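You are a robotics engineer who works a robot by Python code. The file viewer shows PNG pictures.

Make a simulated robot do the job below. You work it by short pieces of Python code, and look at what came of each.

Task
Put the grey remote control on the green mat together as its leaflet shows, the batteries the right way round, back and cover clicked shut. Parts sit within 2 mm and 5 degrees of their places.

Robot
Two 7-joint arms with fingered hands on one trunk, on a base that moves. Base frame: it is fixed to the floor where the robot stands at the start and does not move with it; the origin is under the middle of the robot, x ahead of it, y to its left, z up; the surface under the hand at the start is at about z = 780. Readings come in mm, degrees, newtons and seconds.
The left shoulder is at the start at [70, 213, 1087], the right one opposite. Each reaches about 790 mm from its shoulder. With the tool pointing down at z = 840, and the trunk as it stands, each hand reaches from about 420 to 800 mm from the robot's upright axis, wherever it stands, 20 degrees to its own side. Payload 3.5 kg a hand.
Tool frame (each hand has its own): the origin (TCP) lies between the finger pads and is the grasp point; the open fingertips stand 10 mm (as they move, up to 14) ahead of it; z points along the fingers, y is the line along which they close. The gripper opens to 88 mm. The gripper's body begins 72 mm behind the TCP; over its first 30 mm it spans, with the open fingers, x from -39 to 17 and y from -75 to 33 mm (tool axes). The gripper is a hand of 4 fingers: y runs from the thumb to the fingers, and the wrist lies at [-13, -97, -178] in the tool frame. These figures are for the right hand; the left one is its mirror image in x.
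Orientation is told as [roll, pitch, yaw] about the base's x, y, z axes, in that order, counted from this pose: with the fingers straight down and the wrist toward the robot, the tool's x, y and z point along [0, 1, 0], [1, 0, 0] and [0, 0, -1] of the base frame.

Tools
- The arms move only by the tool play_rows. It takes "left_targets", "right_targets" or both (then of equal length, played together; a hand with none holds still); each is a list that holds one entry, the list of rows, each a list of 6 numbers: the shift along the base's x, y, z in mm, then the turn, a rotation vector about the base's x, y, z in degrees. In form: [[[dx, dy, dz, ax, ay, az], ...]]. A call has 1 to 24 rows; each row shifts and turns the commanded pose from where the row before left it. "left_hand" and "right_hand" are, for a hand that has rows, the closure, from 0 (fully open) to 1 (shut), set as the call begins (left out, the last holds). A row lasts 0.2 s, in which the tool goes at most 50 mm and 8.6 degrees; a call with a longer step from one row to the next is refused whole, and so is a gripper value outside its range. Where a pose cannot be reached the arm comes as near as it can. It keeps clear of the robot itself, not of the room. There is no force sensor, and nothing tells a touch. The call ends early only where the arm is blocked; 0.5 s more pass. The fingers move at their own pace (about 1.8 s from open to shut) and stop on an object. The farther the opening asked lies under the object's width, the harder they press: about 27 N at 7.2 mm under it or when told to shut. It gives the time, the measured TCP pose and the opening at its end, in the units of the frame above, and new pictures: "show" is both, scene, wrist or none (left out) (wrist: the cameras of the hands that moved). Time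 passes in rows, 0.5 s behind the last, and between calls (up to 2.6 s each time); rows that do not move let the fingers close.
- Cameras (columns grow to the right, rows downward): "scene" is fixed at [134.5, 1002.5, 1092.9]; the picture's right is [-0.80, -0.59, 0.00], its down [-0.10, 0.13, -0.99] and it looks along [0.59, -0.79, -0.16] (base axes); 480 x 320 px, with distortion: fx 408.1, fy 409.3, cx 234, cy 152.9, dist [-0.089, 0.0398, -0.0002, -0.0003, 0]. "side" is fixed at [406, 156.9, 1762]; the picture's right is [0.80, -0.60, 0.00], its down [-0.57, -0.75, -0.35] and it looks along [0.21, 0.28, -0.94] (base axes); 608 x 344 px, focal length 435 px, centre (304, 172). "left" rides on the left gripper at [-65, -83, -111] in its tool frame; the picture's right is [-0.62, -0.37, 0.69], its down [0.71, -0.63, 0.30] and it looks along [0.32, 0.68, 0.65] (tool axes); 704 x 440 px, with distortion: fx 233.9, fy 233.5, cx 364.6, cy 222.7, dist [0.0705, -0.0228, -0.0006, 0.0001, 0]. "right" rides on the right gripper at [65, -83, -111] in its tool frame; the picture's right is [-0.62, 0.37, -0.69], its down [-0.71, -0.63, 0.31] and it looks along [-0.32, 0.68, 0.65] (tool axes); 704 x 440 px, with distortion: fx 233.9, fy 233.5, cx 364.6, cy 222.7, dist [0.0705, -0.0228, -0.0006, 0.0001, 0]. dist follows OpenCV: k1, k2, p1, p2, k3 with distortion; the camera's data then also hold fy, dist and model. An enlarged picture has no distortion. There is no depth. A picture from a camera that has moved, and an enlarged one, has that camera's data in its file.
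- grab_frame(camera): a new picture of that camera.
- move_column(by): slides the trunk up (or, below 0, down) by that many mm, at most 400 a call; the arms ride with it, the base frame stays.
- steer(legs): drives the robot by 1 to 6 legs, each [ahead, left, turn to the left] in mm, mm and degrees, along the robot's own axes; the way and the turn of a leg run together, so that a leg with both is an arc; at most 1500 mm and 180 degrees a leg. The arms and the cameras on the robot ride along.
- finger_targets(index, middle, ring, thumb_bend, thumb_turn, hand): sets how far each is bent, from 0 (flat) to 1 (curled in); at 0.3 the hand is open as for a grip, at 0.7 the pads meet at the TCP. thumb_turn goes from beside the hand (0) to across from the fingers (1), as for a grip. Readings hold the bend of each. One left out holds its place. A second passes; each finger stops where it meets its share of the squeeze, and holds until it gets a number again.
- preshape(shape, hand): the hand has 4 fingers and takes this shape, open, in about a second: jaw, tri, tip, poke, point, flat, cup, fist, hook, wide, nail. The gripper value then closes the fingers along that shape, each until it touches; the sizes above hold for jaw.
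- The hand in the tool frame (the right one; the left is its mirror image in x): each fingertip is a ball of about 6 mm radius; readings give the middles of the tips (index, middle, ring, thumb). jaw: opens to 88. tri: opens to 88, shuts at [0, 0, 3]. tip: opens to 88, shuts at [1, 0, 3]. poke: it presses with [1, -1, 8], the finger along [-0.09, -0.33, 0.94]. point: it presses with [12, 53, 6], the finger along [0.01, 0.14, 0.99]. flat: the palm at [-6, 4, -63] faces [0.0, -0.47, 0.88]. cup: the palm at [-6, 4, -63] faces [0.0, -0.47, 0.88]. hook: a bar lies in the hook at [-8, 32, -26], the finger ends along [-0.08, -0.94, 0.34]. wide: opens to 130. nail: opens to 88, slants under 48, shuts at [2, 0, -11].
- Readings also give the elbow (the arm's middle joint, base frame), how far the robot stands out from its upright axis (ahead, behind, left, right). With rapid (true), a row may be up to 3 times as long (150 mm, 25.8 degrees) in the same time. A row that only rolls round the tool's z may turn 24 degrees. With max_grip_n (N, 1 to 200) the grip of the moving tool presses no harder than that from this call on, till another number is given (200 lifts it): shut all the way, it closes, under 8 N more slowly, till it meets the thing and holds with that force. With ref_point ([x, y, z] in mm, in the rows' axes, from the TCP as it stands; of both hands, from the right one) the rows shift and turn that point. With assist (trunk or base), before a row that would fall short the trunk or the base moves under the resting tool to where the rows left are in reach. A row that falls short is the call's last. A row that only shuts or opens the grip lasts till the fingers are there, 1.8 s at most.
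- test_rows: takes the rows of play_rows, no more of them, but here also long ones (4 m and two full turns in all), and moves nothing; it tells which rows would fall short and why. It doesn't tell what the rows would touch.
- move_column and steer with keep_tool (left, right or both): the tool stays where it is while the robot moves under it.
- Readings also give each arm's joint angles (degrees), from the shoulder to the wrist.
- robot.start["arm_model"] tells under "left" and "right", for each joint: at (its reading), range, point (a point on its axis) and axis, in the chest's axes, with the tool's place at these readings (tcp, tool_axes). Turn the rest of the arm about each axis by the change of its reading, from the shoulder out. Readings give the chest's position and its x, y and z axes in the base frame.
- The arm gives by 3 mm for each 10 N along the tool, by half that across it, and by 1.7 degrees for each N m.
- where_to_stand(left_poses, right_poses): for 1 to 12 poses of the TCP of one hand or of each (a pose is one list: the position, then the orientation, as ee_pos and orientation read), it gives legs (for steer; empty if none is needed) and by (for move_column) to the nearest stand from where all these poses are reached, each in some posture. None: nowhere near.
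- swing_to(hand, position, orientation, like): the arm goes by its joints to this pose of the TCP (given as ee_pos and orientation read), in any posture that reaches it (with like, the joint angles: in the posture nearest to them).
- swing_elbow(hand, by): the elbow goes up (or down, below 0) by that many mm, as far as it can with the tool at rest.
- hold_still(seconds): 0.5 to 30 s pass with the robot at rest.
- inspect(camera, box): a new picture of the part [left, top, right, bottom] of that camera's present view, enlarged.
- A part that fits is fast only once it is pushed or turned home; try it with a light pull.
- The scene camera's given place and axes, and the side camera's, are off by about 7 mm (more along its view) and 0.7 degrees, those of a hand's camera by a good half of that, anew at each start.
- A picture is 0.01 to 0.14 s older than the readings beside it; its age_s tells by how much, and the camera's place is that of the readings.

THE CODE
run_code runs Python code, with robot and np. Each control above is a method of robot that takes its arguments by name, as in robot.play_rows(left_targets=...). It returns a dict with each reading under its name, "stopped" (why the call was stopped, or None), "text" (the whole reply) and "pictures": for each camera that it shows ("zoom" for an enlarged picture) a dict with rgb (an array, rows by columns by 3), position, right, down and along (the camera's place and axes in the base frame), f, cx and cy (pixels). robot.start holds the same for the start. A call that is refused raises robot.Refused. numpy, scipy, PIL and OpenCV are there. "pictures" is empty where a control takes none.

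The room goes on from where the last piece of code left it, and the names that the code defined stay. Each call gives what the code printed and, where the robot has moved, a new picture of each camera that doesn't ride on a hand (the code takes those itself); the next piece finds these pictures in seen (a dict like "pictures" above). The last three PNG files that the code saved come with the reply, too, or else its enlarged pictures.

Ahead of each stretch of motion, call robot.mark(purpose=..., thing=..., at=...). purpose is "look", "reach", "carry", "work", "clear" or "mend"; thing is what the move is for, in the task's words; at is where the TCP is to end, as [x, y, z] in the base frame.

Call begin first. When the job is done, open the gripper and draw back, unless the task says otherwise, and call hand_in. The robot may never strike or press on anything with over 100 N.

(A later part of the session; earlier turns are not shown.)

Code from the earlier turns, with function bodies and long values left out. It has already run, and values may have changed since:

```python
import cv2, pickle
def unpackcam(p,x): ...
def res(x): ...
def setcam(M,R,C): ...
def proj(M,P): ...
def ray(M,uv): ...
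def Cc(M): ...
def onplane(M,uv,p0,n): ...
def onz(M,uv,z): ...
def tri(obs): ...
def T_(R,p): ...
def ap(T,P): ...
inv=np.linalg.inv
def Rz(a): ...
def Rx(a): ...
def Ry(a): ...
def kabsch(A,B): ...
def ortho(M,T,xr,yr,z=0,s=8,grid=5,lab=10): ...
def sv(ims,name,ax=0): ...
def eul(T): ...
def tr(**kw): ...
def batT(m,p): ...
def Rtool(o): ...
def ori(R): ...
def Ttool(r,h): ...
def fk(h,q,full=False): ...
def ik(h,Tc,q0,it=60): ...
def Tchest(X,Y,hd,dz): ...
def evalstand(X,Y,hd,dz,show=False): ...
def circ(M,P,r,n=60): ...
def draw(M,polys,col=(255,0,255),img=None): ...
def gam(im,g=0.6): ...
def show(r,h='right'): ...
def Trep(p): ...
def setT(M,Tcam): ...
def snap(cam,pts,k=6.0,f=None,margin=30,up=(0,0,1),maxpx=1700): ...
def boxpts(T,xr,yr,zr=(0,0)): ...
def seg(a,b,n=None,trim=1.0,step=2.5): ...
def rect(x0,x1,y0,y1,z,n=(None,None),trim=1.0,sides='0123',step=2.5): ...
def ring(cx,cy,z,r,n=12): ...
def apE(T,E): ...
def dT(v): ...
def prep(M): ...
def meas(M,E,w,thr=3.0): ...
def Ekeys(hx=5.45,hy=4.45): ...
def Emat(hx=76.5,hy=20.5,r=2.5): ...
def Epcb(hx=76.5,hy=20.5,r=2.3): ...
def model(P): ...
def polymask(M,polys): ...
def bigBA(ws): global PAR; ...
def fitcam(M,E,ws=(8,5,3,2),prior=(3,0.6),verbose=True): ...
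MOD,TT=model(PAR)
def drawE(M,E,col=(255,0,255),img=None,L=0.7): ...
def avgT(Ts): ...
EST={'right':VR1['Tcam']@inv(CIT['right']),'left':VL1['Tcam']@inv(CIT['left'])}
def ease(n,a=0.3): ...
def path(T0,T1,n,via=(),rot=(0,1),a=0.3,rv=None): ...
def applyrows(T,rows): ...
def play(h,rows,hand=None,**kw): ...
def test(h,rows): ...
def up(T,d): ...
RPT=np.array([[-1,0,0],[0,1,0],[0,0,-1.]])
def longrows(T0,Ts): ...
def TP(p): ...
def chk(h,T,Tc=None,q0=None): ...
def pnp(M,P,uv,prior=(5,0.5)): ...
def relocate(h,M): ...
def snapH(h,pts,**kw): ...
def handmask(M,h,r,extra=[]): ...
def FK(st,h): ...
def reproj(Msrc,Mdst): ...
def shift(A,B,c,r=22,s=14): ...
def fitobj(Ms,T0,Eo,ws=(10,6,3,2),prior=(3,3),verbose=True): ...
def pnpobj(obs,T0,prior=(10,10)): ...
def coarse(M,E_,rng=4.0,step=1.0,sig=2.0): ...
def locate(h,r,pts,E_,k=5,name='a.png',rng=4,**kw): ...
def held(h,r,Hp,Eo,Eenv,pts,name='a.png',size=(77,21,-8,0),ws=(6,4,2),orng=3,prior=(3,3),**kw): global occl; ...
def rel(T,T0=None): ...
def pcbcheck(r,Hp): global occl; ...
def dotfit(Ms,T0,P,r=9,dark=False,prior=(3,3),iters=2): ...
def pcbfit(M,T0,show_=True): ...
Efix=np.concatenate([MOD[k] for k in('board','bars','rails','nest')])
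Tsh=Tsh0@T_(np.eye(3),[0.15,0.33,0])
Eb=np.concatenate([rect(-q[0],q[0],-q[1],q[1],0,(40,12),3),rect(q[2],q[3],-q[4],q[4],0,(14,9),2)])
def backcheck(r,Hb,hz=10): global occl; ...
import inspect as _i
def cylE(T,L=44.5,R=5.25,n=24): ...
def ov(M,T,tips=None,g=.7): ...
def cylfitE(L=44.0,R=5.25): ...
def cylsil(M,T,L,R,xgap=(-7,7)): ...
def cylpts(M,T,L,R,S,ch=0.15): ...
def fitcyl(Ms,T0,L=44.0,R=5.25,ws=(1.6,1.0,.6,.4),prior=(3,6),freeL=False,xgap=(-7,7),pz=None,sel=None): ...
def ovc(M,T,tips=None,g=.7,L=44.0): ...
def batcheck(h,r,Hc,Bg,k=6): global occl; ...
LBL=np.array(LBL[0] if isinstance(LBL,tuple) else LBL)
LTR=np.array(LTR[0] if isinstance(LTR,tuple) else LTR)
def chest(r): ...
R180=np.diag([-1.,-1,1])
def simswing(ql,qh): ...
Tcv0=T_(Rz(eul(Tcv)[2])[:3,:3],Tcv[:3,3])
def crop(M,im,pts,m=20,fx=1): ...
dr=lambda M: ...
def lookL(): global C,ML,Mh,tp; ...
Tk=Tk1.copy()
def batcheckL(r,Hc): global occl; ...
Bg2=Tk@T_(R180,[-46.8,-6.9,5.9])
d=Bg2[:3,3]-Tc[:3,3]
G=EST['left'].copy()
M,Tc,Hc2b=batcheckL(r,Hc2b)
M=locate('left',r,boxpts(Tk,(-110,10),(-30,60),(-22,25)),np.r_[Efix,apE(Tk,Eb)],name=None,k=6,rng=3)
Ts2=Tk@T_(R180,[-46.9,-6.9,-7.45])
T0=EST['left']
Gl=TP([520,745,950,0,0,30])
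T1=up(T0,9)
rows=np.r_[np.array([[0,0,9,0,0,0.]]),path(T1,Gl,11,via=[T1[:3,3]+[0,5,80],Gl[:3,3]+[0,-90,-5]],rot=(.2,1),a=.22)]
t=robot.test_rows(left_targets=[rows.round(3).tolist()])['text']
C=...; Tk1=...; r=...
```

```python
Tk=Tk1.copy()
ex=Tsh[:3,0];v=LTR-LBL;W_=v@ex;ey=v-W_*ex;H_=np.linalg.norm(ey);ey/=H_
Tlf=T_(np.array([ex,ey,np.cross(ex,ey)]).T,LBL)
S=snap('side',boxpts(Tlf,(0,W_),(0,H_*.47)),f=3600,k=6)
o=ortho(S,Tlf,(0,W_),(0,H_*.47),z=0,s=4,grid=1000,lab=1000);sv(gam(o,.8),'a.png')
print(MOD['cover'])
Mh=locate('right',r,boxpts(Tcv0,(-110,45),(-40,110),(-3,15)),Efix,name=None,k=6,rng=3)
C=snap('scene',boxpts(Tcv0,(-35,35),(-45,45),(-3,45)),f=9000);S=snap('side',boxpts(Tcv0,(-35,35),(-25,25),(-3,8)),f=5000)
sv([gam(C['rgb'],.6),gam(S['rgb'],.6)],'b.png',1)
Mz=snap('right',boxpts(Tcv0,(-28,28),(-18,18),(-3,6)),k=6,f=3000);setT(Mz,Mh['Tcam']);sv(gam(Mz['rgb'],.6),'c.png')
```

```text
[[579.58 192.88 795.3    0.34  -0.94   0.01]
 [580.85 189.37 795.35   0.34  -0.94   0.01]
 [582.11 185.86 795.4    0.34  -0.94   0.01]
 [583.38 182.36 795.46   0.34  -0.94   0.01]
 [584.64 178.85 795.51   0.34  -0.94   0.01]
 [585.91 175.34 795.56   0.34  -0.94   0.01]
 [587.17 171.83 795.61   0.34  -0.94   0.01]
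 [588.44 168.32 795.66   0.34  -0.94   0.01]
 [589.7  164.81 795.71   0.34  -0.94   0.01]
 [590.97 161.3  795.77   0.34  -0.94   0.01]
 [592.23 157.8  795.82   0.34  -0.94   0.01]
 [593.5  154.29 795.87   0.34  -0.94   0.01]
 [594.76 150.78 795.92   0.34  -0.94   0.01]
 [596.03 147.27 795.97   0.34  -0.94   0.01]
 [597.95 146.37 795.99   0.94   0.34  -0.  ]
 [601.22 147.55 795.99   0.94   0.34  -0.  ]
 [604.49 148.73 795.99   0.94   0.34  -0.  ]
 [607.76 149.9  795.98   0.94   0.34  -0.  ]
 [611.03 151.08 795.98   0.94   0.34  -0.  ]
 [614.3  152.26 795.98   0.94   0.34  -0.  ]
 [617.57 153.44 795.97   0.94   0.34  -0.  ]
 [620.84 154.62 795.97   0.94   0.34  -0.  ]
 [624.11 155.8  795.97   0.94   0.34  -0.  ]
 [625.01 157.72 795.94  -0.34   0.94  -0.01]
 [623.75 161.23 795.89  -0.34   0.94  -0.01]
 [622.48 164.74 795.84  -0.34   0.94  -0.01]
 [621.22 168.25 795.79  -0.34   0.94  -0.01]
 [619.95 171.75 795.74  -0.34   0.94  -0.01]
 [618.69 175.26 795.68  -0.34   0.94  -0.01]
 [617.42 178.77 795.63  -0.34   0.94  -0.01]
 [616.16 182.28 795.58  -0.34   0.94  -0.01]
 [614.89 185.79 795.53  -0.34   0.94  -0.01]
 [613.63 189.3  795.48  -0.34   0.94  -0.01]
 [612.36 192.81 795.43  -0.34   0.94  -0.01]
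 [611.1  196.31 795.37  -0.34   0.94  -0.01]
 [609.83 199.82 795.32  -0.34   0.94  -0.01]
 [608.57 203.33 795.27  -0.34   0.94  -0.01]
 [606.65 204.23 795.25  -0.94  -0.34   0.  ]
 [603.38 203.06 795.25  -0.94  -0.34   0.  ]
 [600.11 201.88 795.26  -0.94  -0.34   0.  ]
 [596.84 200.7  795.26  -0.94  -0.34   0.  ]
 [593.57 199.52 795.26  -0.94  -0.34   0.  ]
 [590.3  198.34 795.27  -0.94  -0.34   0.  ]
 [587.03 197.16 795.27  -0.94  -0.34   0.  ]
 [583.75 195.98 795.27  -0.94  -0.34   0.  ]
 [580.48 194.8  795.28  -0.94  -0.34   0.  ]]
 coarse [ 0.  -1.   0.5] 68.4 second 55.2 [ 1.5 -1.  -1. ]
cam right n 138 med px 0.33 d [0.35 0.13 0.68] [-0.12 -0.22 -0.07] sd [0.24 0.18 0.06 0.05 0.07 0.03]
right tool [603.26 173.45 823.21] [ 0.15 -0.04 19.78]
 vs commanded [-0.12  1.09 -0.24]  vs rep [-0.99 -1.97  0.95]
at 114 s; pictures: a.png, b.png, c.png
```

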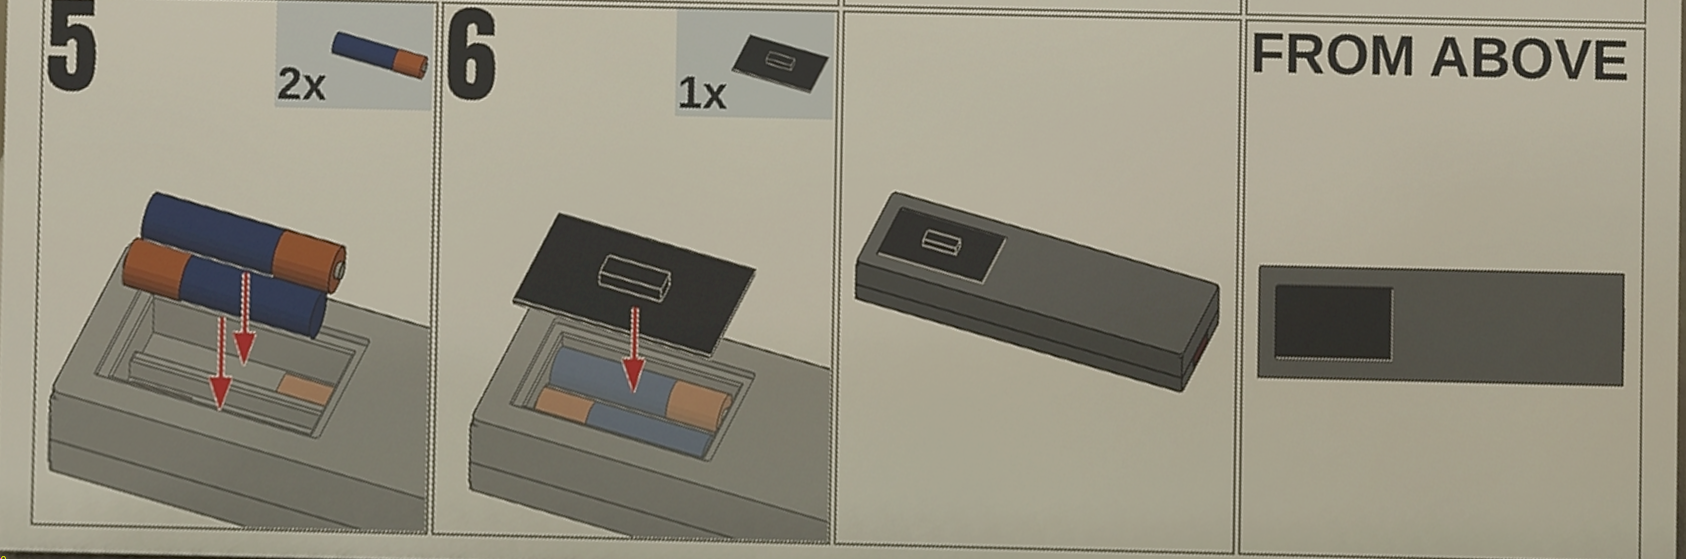

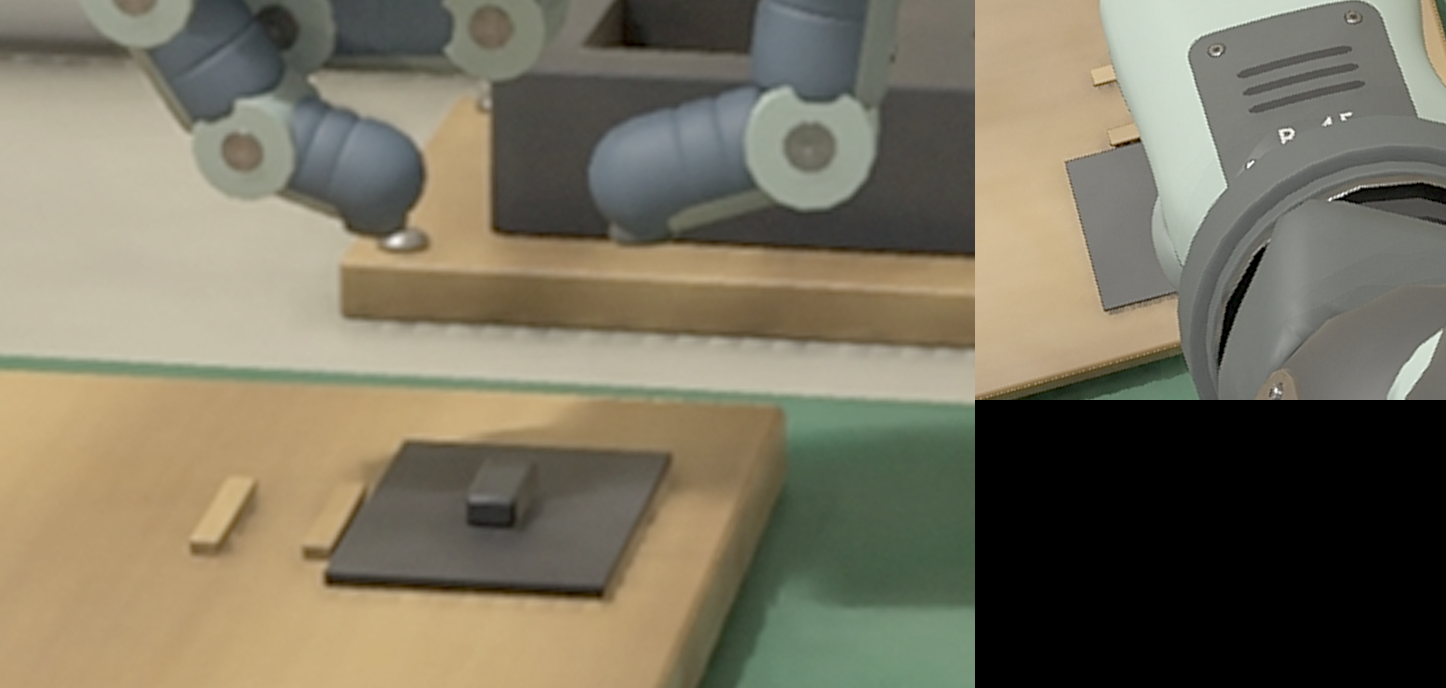

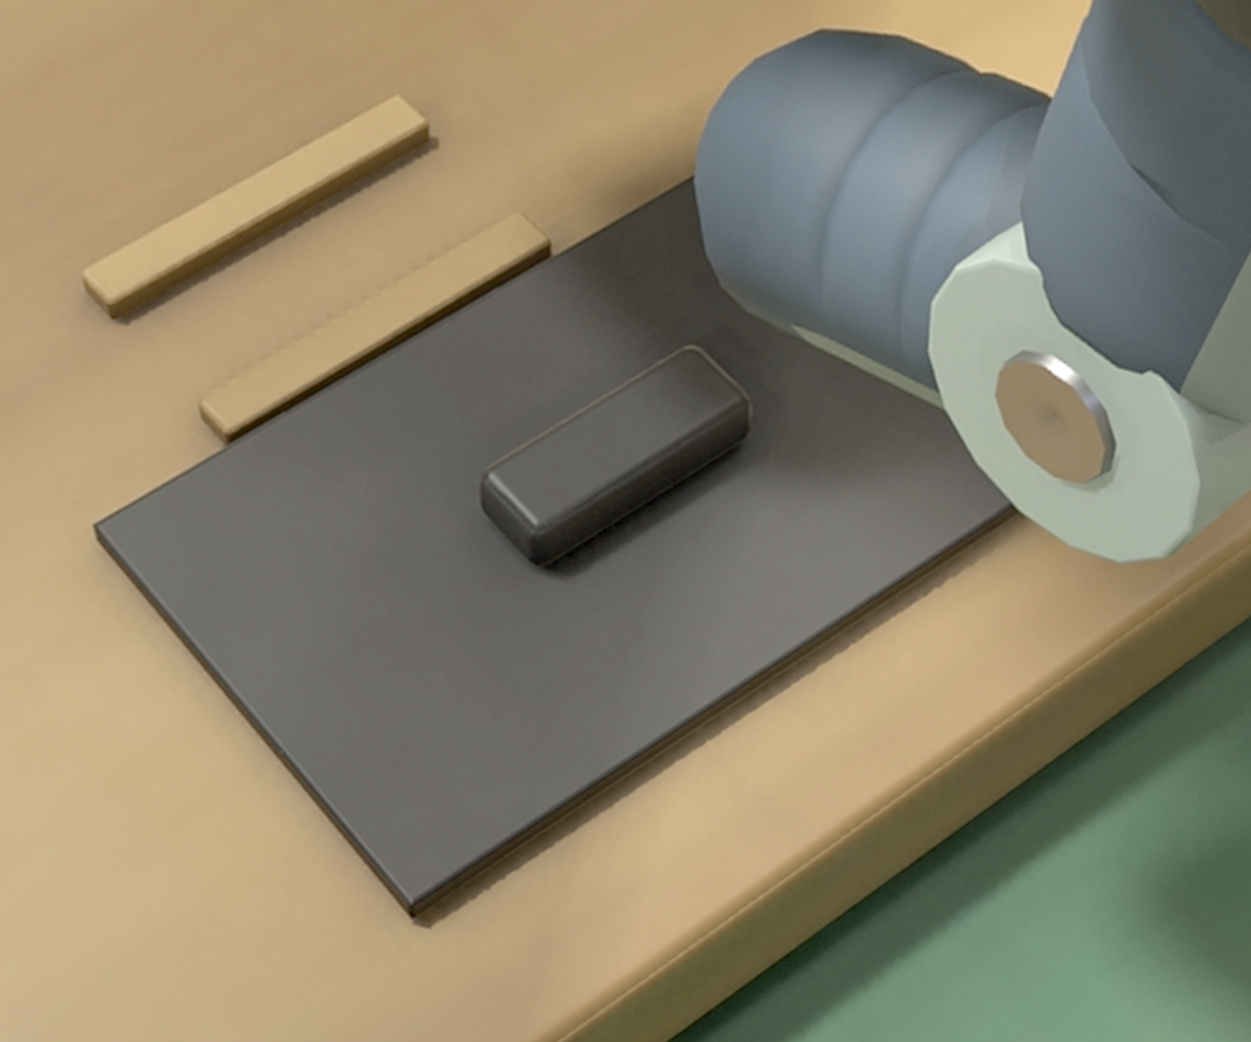

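```python
for a,b in [((95,525),(326,574)),((410,905),(604,588))]:
    P,e=tri([(Mz,a),(C,b)]);print(ap(inv(Tcv0),P[None]).round(2),e)
def cvE(L=25.75,W=15.45,t=1.4,bot=True):
    E=[rect(-L,L,-W,W,0,sides='12',step=1.5)]
    E.append(rect(-L,L,-W,W,-t,sides='03',step=1.5) if bot else rect(-L,L,-W,W,0,sides='03',step=1.5))
    return np.concatenate(E)
def boxl(x,y,z0,z1):
    c=np.array([[-x,-y],[x,-y],[x,y],[-x,y],[-x,-y]],float)
    return [np.c_[c,np.full(5,z0)],np.c_[c,np.full(5,z1)]]+[np.array([[*p,z0],[*p,z1]]) for p in c[:4]]
def dcv(M,T,g=.6,t=1.4,rh=3.0,img=None):
    return draw(M,[proj(M,ap(T,q)) for q in boxl(25.75,15.45,-t,0)+boxl(8,2.55,0,rh)],(255,255,0),img=gam(M['rgb'],g) if img is None else img)
Ecv=rect(-25.75,25.75,-15.45,15.45,0,step=1.5)
from scipy.optimize import least_squares
obs=[(Mz,[-25.75,15.45,0],(95,525)),(Mz,[-25.75,-15.45,0],(410,905)),(C,[-25.75,15.45,0],(326,574)),(C,[-25.75,-15.45,0],(604,588)),(C,[25.75,15.45,0],(404,440)),(C,[25.75,-15.45,0],(671,453))]
Tcv1=pnpobj([(m,np.array([p]),np.array([u],float)) for m,p,u in obs],Tcv0,prior=(3,.3))
print(Tcv1[:3,3],eul(Tcv1))
sv(dcv(Mz,Tcv1),'a.png');sv(cv2.resize(dcv(C,Tcv1)[380:,150:850],None,fx=2,fy=2,interpolation=cv2.INTER_CUBIC),'b.png');sv(dcv(S,Tcv1),'c.png')
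```

```text
[[-25.59  14.88   0.39]] [[1.0, 1.8], [-0.9, -0.7]]
[[-25.43 -15.8    0.34]] [[0.3, 0.4], [-0.2, -0.1]]
pnpobj [ 0.26 -0.19  0.28 -0.01  0.1   0.4 ] 2.751745387119456
[602.21 174.99 795.9 ] [ -0.01   0.1  -69.78]
at 114 s; pictures: a.png, b.png, c.png
```

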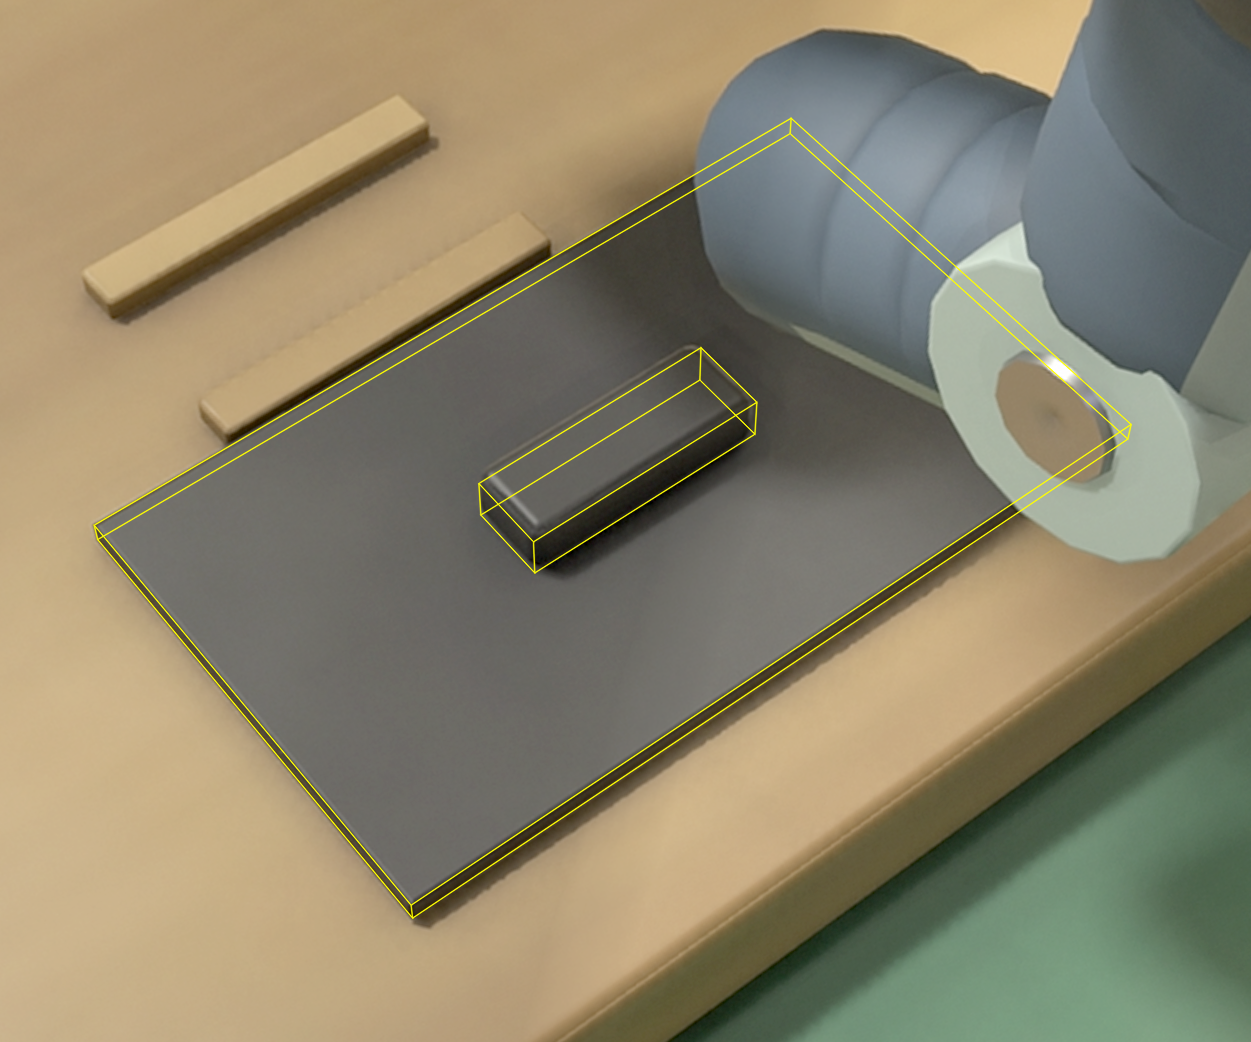

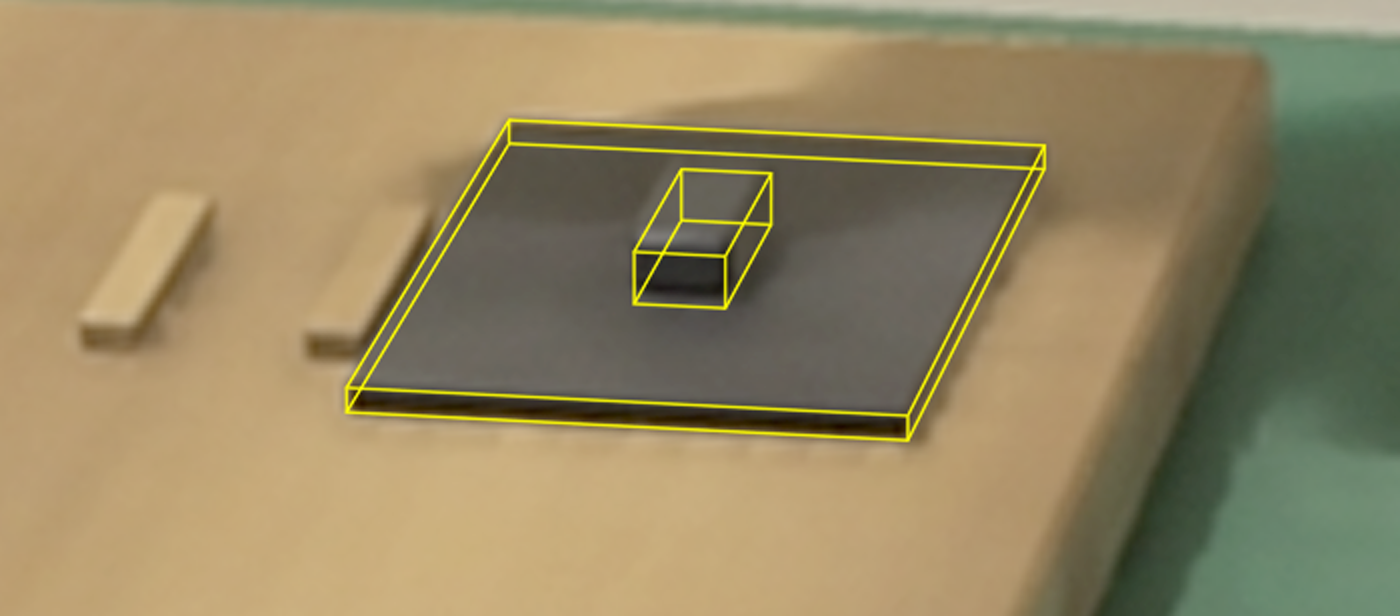

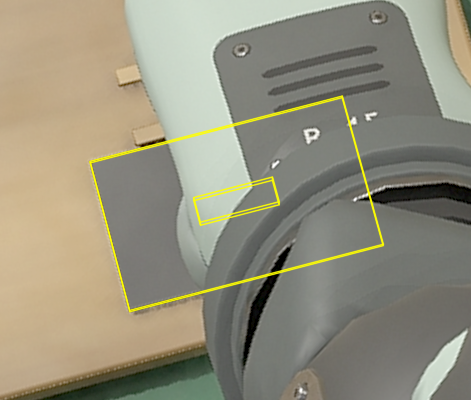

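```python
tipsc=ap(inv(Tcv1),Mh['tips'][[0,3]]);print(tipsc)
for uv,xx in [((385,236),tipsc[0,0]),((630,247),tipsc[1,0]),((425,175),tipsc[0,0]),((588,180),tipsc[1,0]),((405,228),tipsc[0,0]),((608,238),tipsc[1,0])]:
    P=onplane(C,np.array([uv],float),ap(Tcv1,np.array([[xx,0,0]]))[0],Tcv1[:3,0]);print(uv,ap(inv(Tcv1),np.atleast_2d(P)).round(2))
im=draw(C,[circ(C,t,6) for t in Mh['tips'][[0,3]]],(0,255,255),img=gam(C['rgb'],.6))
sv(cv2.resize(im[40:300,150:900],None,fx=2,fy=2,interpolation=cv2.INTER_CUBIC),'a.png')
```

```text
[[  0.59  15.55  37.93]
 [ -0.45 -15.55  38.8 ]]
(385, 236) [[ 0.59 13.18 31.1 ]]
(630, 247) [[ -0.45 -14.37  31.36]]
(425, 175) [[ 0.59  8.67 38.27]]
(588, 180) [[-0.45 -9.68 38.78]]
(405, 228) [[ 0.59 10.93 32.11]]
(608, 238) [[ -0.45 -11.92  32.27]]
at 114 s; pictures: a.png
```

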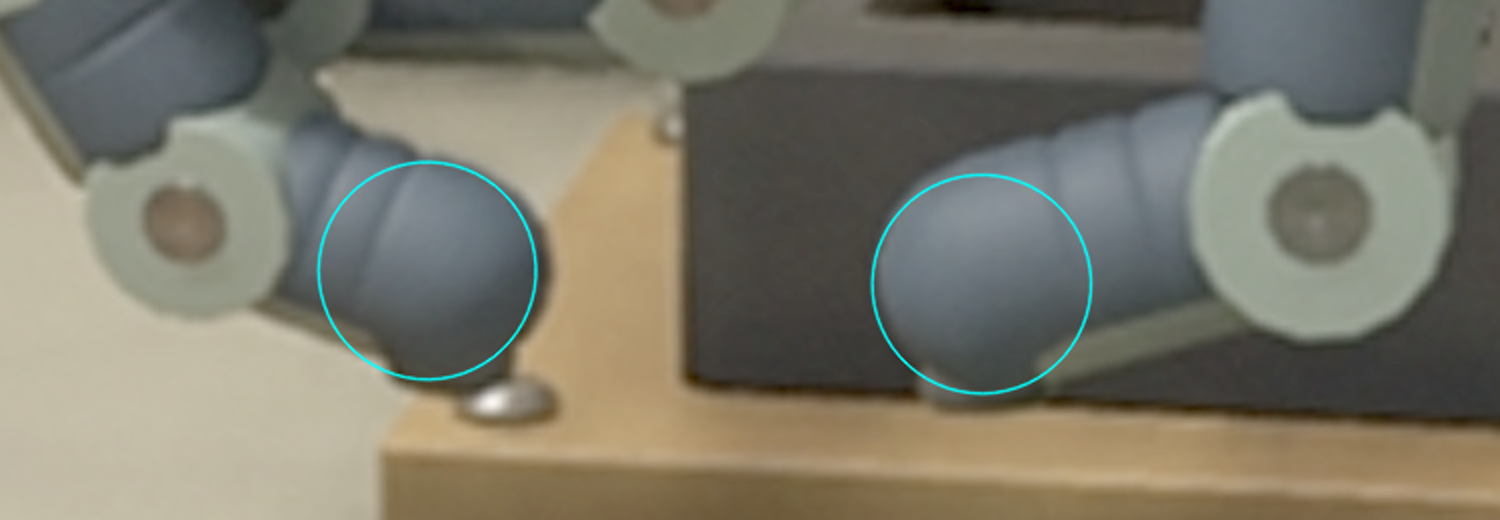

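```python
G=EST['right'].copy();G[:3,3]+=Tcv1[:3,:3]@np.array([0.1,1.2,-31.4]);G[:3,:3]=(Tcv1@T_(RPT,[0,0,0]))[:3,:3];G[:3,:3]=Rtool(0,0,ori(G[:3,:3])[2]) if _i.signature(Rtool).parameters.__len__()==3 else Rtool([0,0,ori(G[:3,:3])[2]])
print(G[:3,3],ori(G[:3,:3]))
robot.mark(purpose='reach',thing='battery cover',at=(G[:3,3]+[2,1.5,-1.3]).round(1).tolist())
r=play('right',path(EST['right'],G,6))
def lookC(T,hz=22):
    global Mh,C,Mz
    Mh=locate('right',r,boxpts(Tcv0,(-110,45),(-40,110),(-3,15)),Efix,name=None,k=6,rng=3)
    print('tips',ap(inv(T),Mh['tips'][[0,3]]).round(2).tolist())
    C=snap('scene',boxpts(T,(-30,30),(-36,36),(-3,hz)),f=9000)
    Mz=snap('right',boxpts(T,(-28,28),(-18,18),(-3,10)),k=6,f=2200);setT(Mz,Mh['Tcam'])
    sv(dcv(Mz,T,rh=4),'a.png');sv(cv2.resize(gam(C['rgb'],.55),None,fx=2,fy=2,interpolation=cv2.INTER_CUBIC),'b.png')
    sv(cv2.resize(dcv(C,T,rh=4),None,fx=2,fy=2,interpolation=cv2.INTER_CUBIC),'c.png')
lookC(Tcv1)
```

```text
[604.4  173.82 791.81] [ 0.    0.   20.22]
stopped None t 115.9 right [606.5, 175.1, 790.7] [0.0, 0.0, 20.2] open 17.5 bend [0.72, 0.93, 0.95, 0.5, 1.0] 
 tips [[1.3, 15.1, -10.6], [-7.3, -3.2, -40.1], [-21.4, -6.3, -47.0], [2.1, -16.0, -11.5]] 
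 q [108.7, 45.5, 52.3, 124.9, 42.8, 34.7, -34.5] chest [127.9, 276.5, 1084.3]
 est [604.4  173.82 791.81] [ 0.    0.   20.22]
 coarse [ 0.  -0.5 -0.5] 58.0 second 44.5 [ 1.5  0.  -2. ]
cam right n 121 med px 0.29 d [-0.2  -0.08 -0.05] [ 0.03 -0.02  0.01] sd [0.17 0.11 0.09 0.03 0.05 0.02]
right tool [604.2  174.32 792.24] [ 0.08 -0.04 20.28]
 vs commanded [-0.2   0.5   0.43]  vs rep [-0.37 -2.04  0.71]
tips [[0.01, 16.73, 6.95], [-0.76, -14.37, 7.82]]
at 116 s; pictures: scene, side, a.png, b.png, c.png
```

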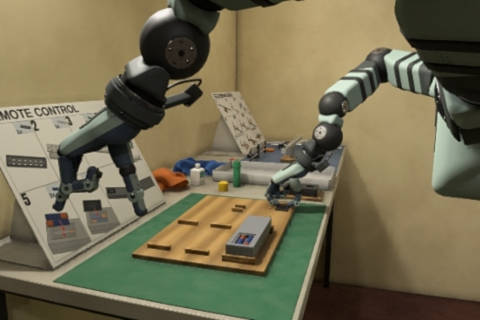

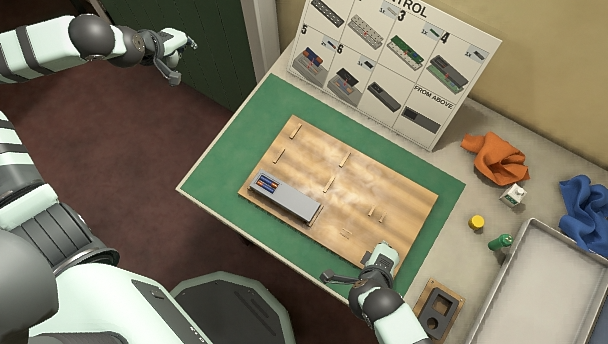

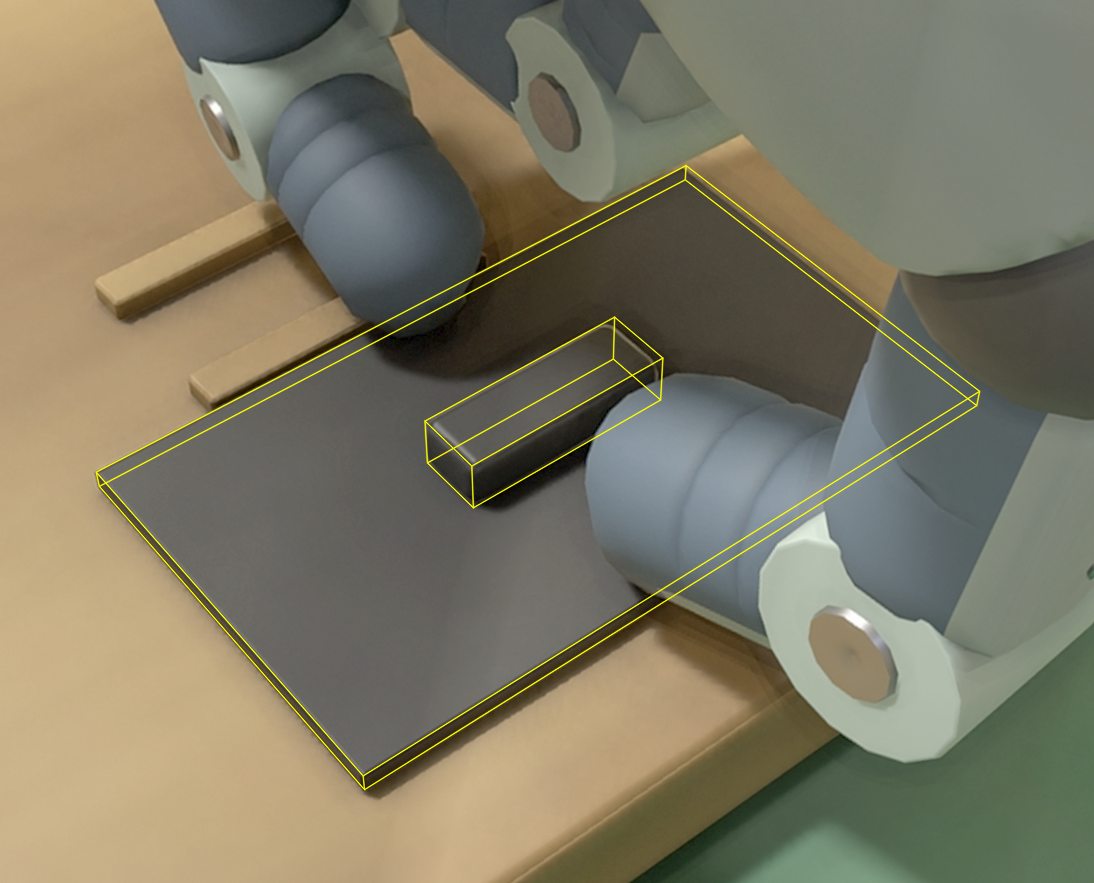

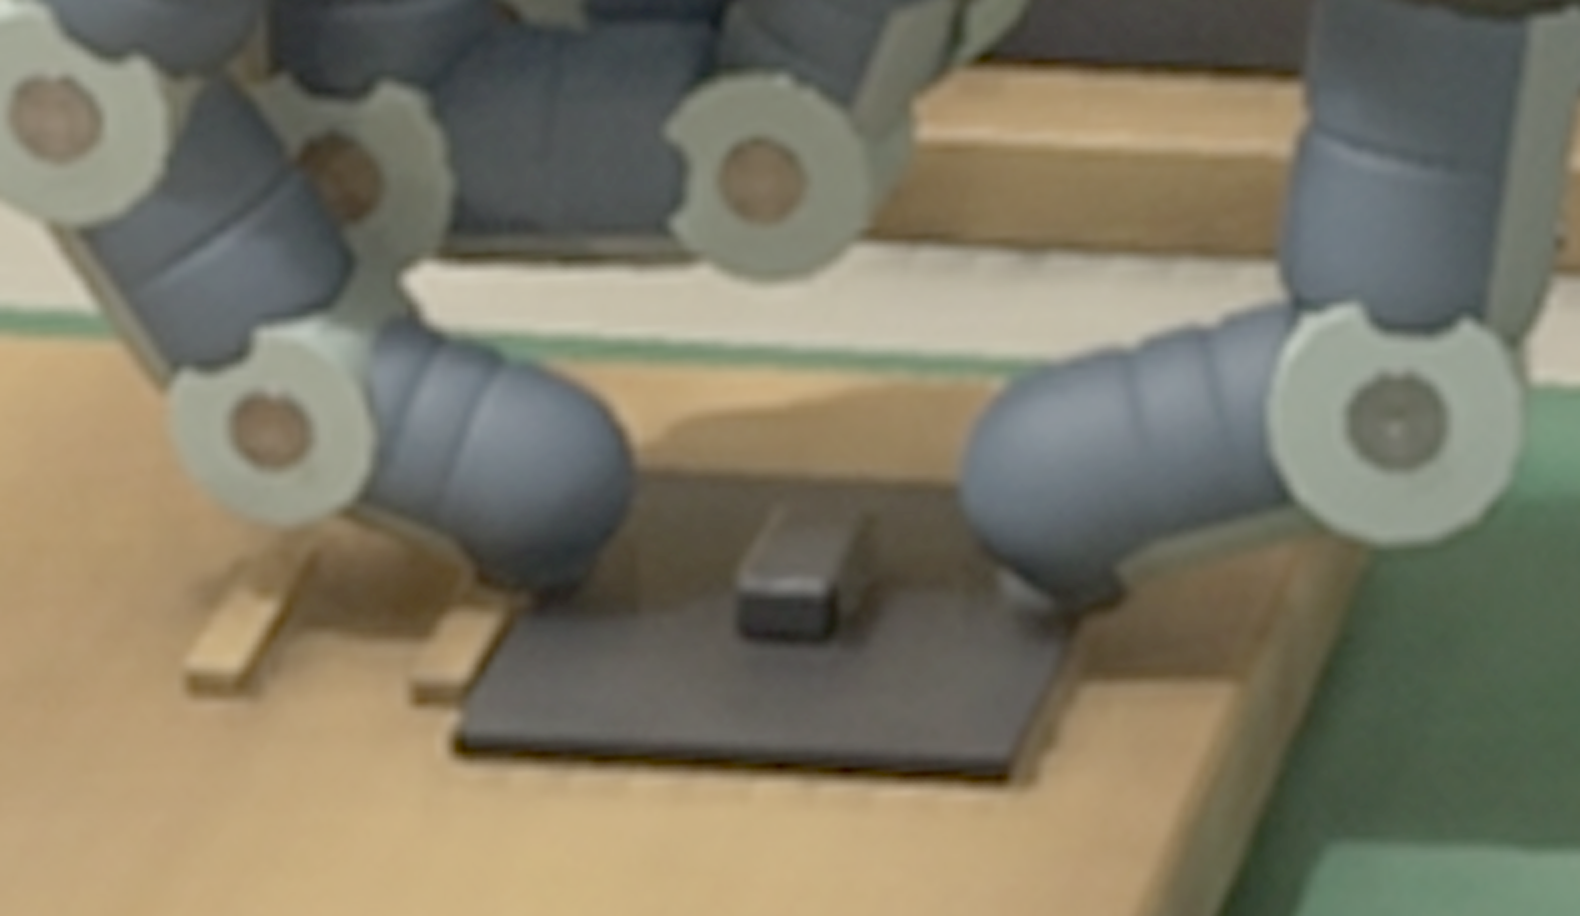

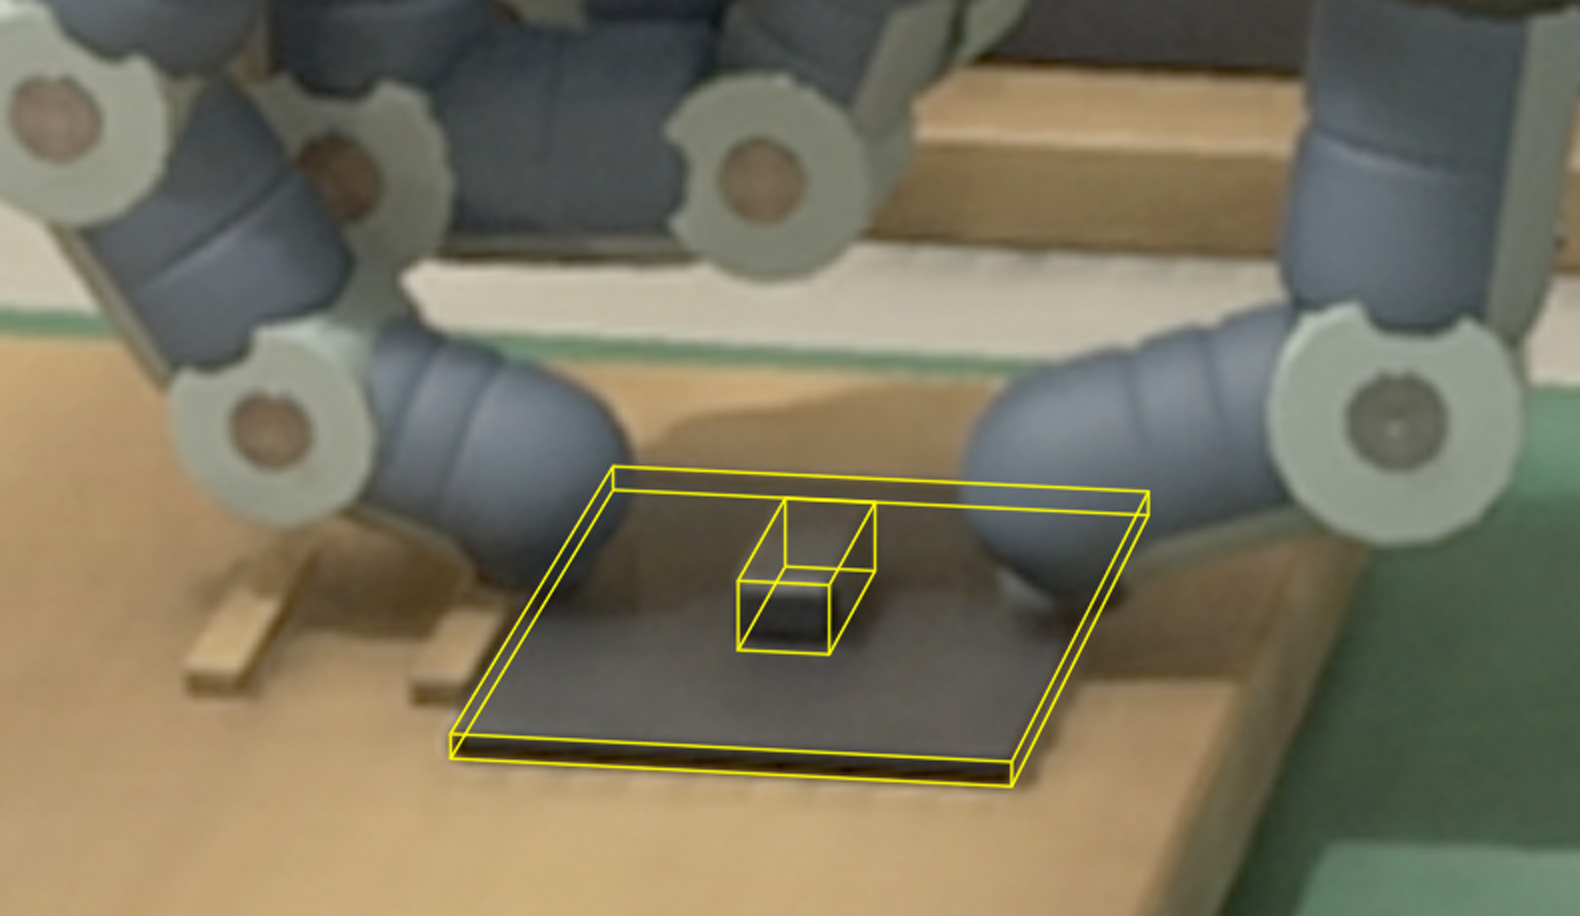

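```python
r=play('right',[[0,0,-0.6,0,0,0],[0]*6,[0]*6,[0]*6],hand=1.0,max_grip_n=5)
lookC(Tcv1)
```

```text
stopped None t 118.3 right [606.5, 175.2, 790.5] [0.0, -0.1, 20.2] open 0.3 bend [0.75, 0.99, 1.0, 0.5, 1.0] 
 tips [[3.2, 4.9, -9.7], [-6.8, -1.0, -46.6], [-21.3, -3.4, -52.9], [1.4, -10.4, -12.1]] 
 q [108.6, 45.6, 52.2, 124.9, 42.7, 34.8, -34.7] chest [127.8, 276.5, 1084.3]
 est [604.2  174.32 791.64] [ 0.08 -0.04 20.28]
 coarse [-0.5  0.   0. ] 58.3 second 43.4 [ 1.   0.  -1.5]
cam right n 121 med px 0.34 d [-0.27  0.4   0.36] [-0.12  0.02 -0.04] sd [0.17 0.12 0.06 0.04 0.06 0.02]
right tool [604.32 174.42 791.98] [ 0.01 -0.04 20.19]
 vs commanded [0.12 0.1  0.35]  vs rep [-0.26 -1.67  0.67]
tips [[-1.93, 6.67, 5.78], [-0.15, -8.63, 8.17]]
at 118 s; pictures: scene, side, a.png, b.png, c.png
```

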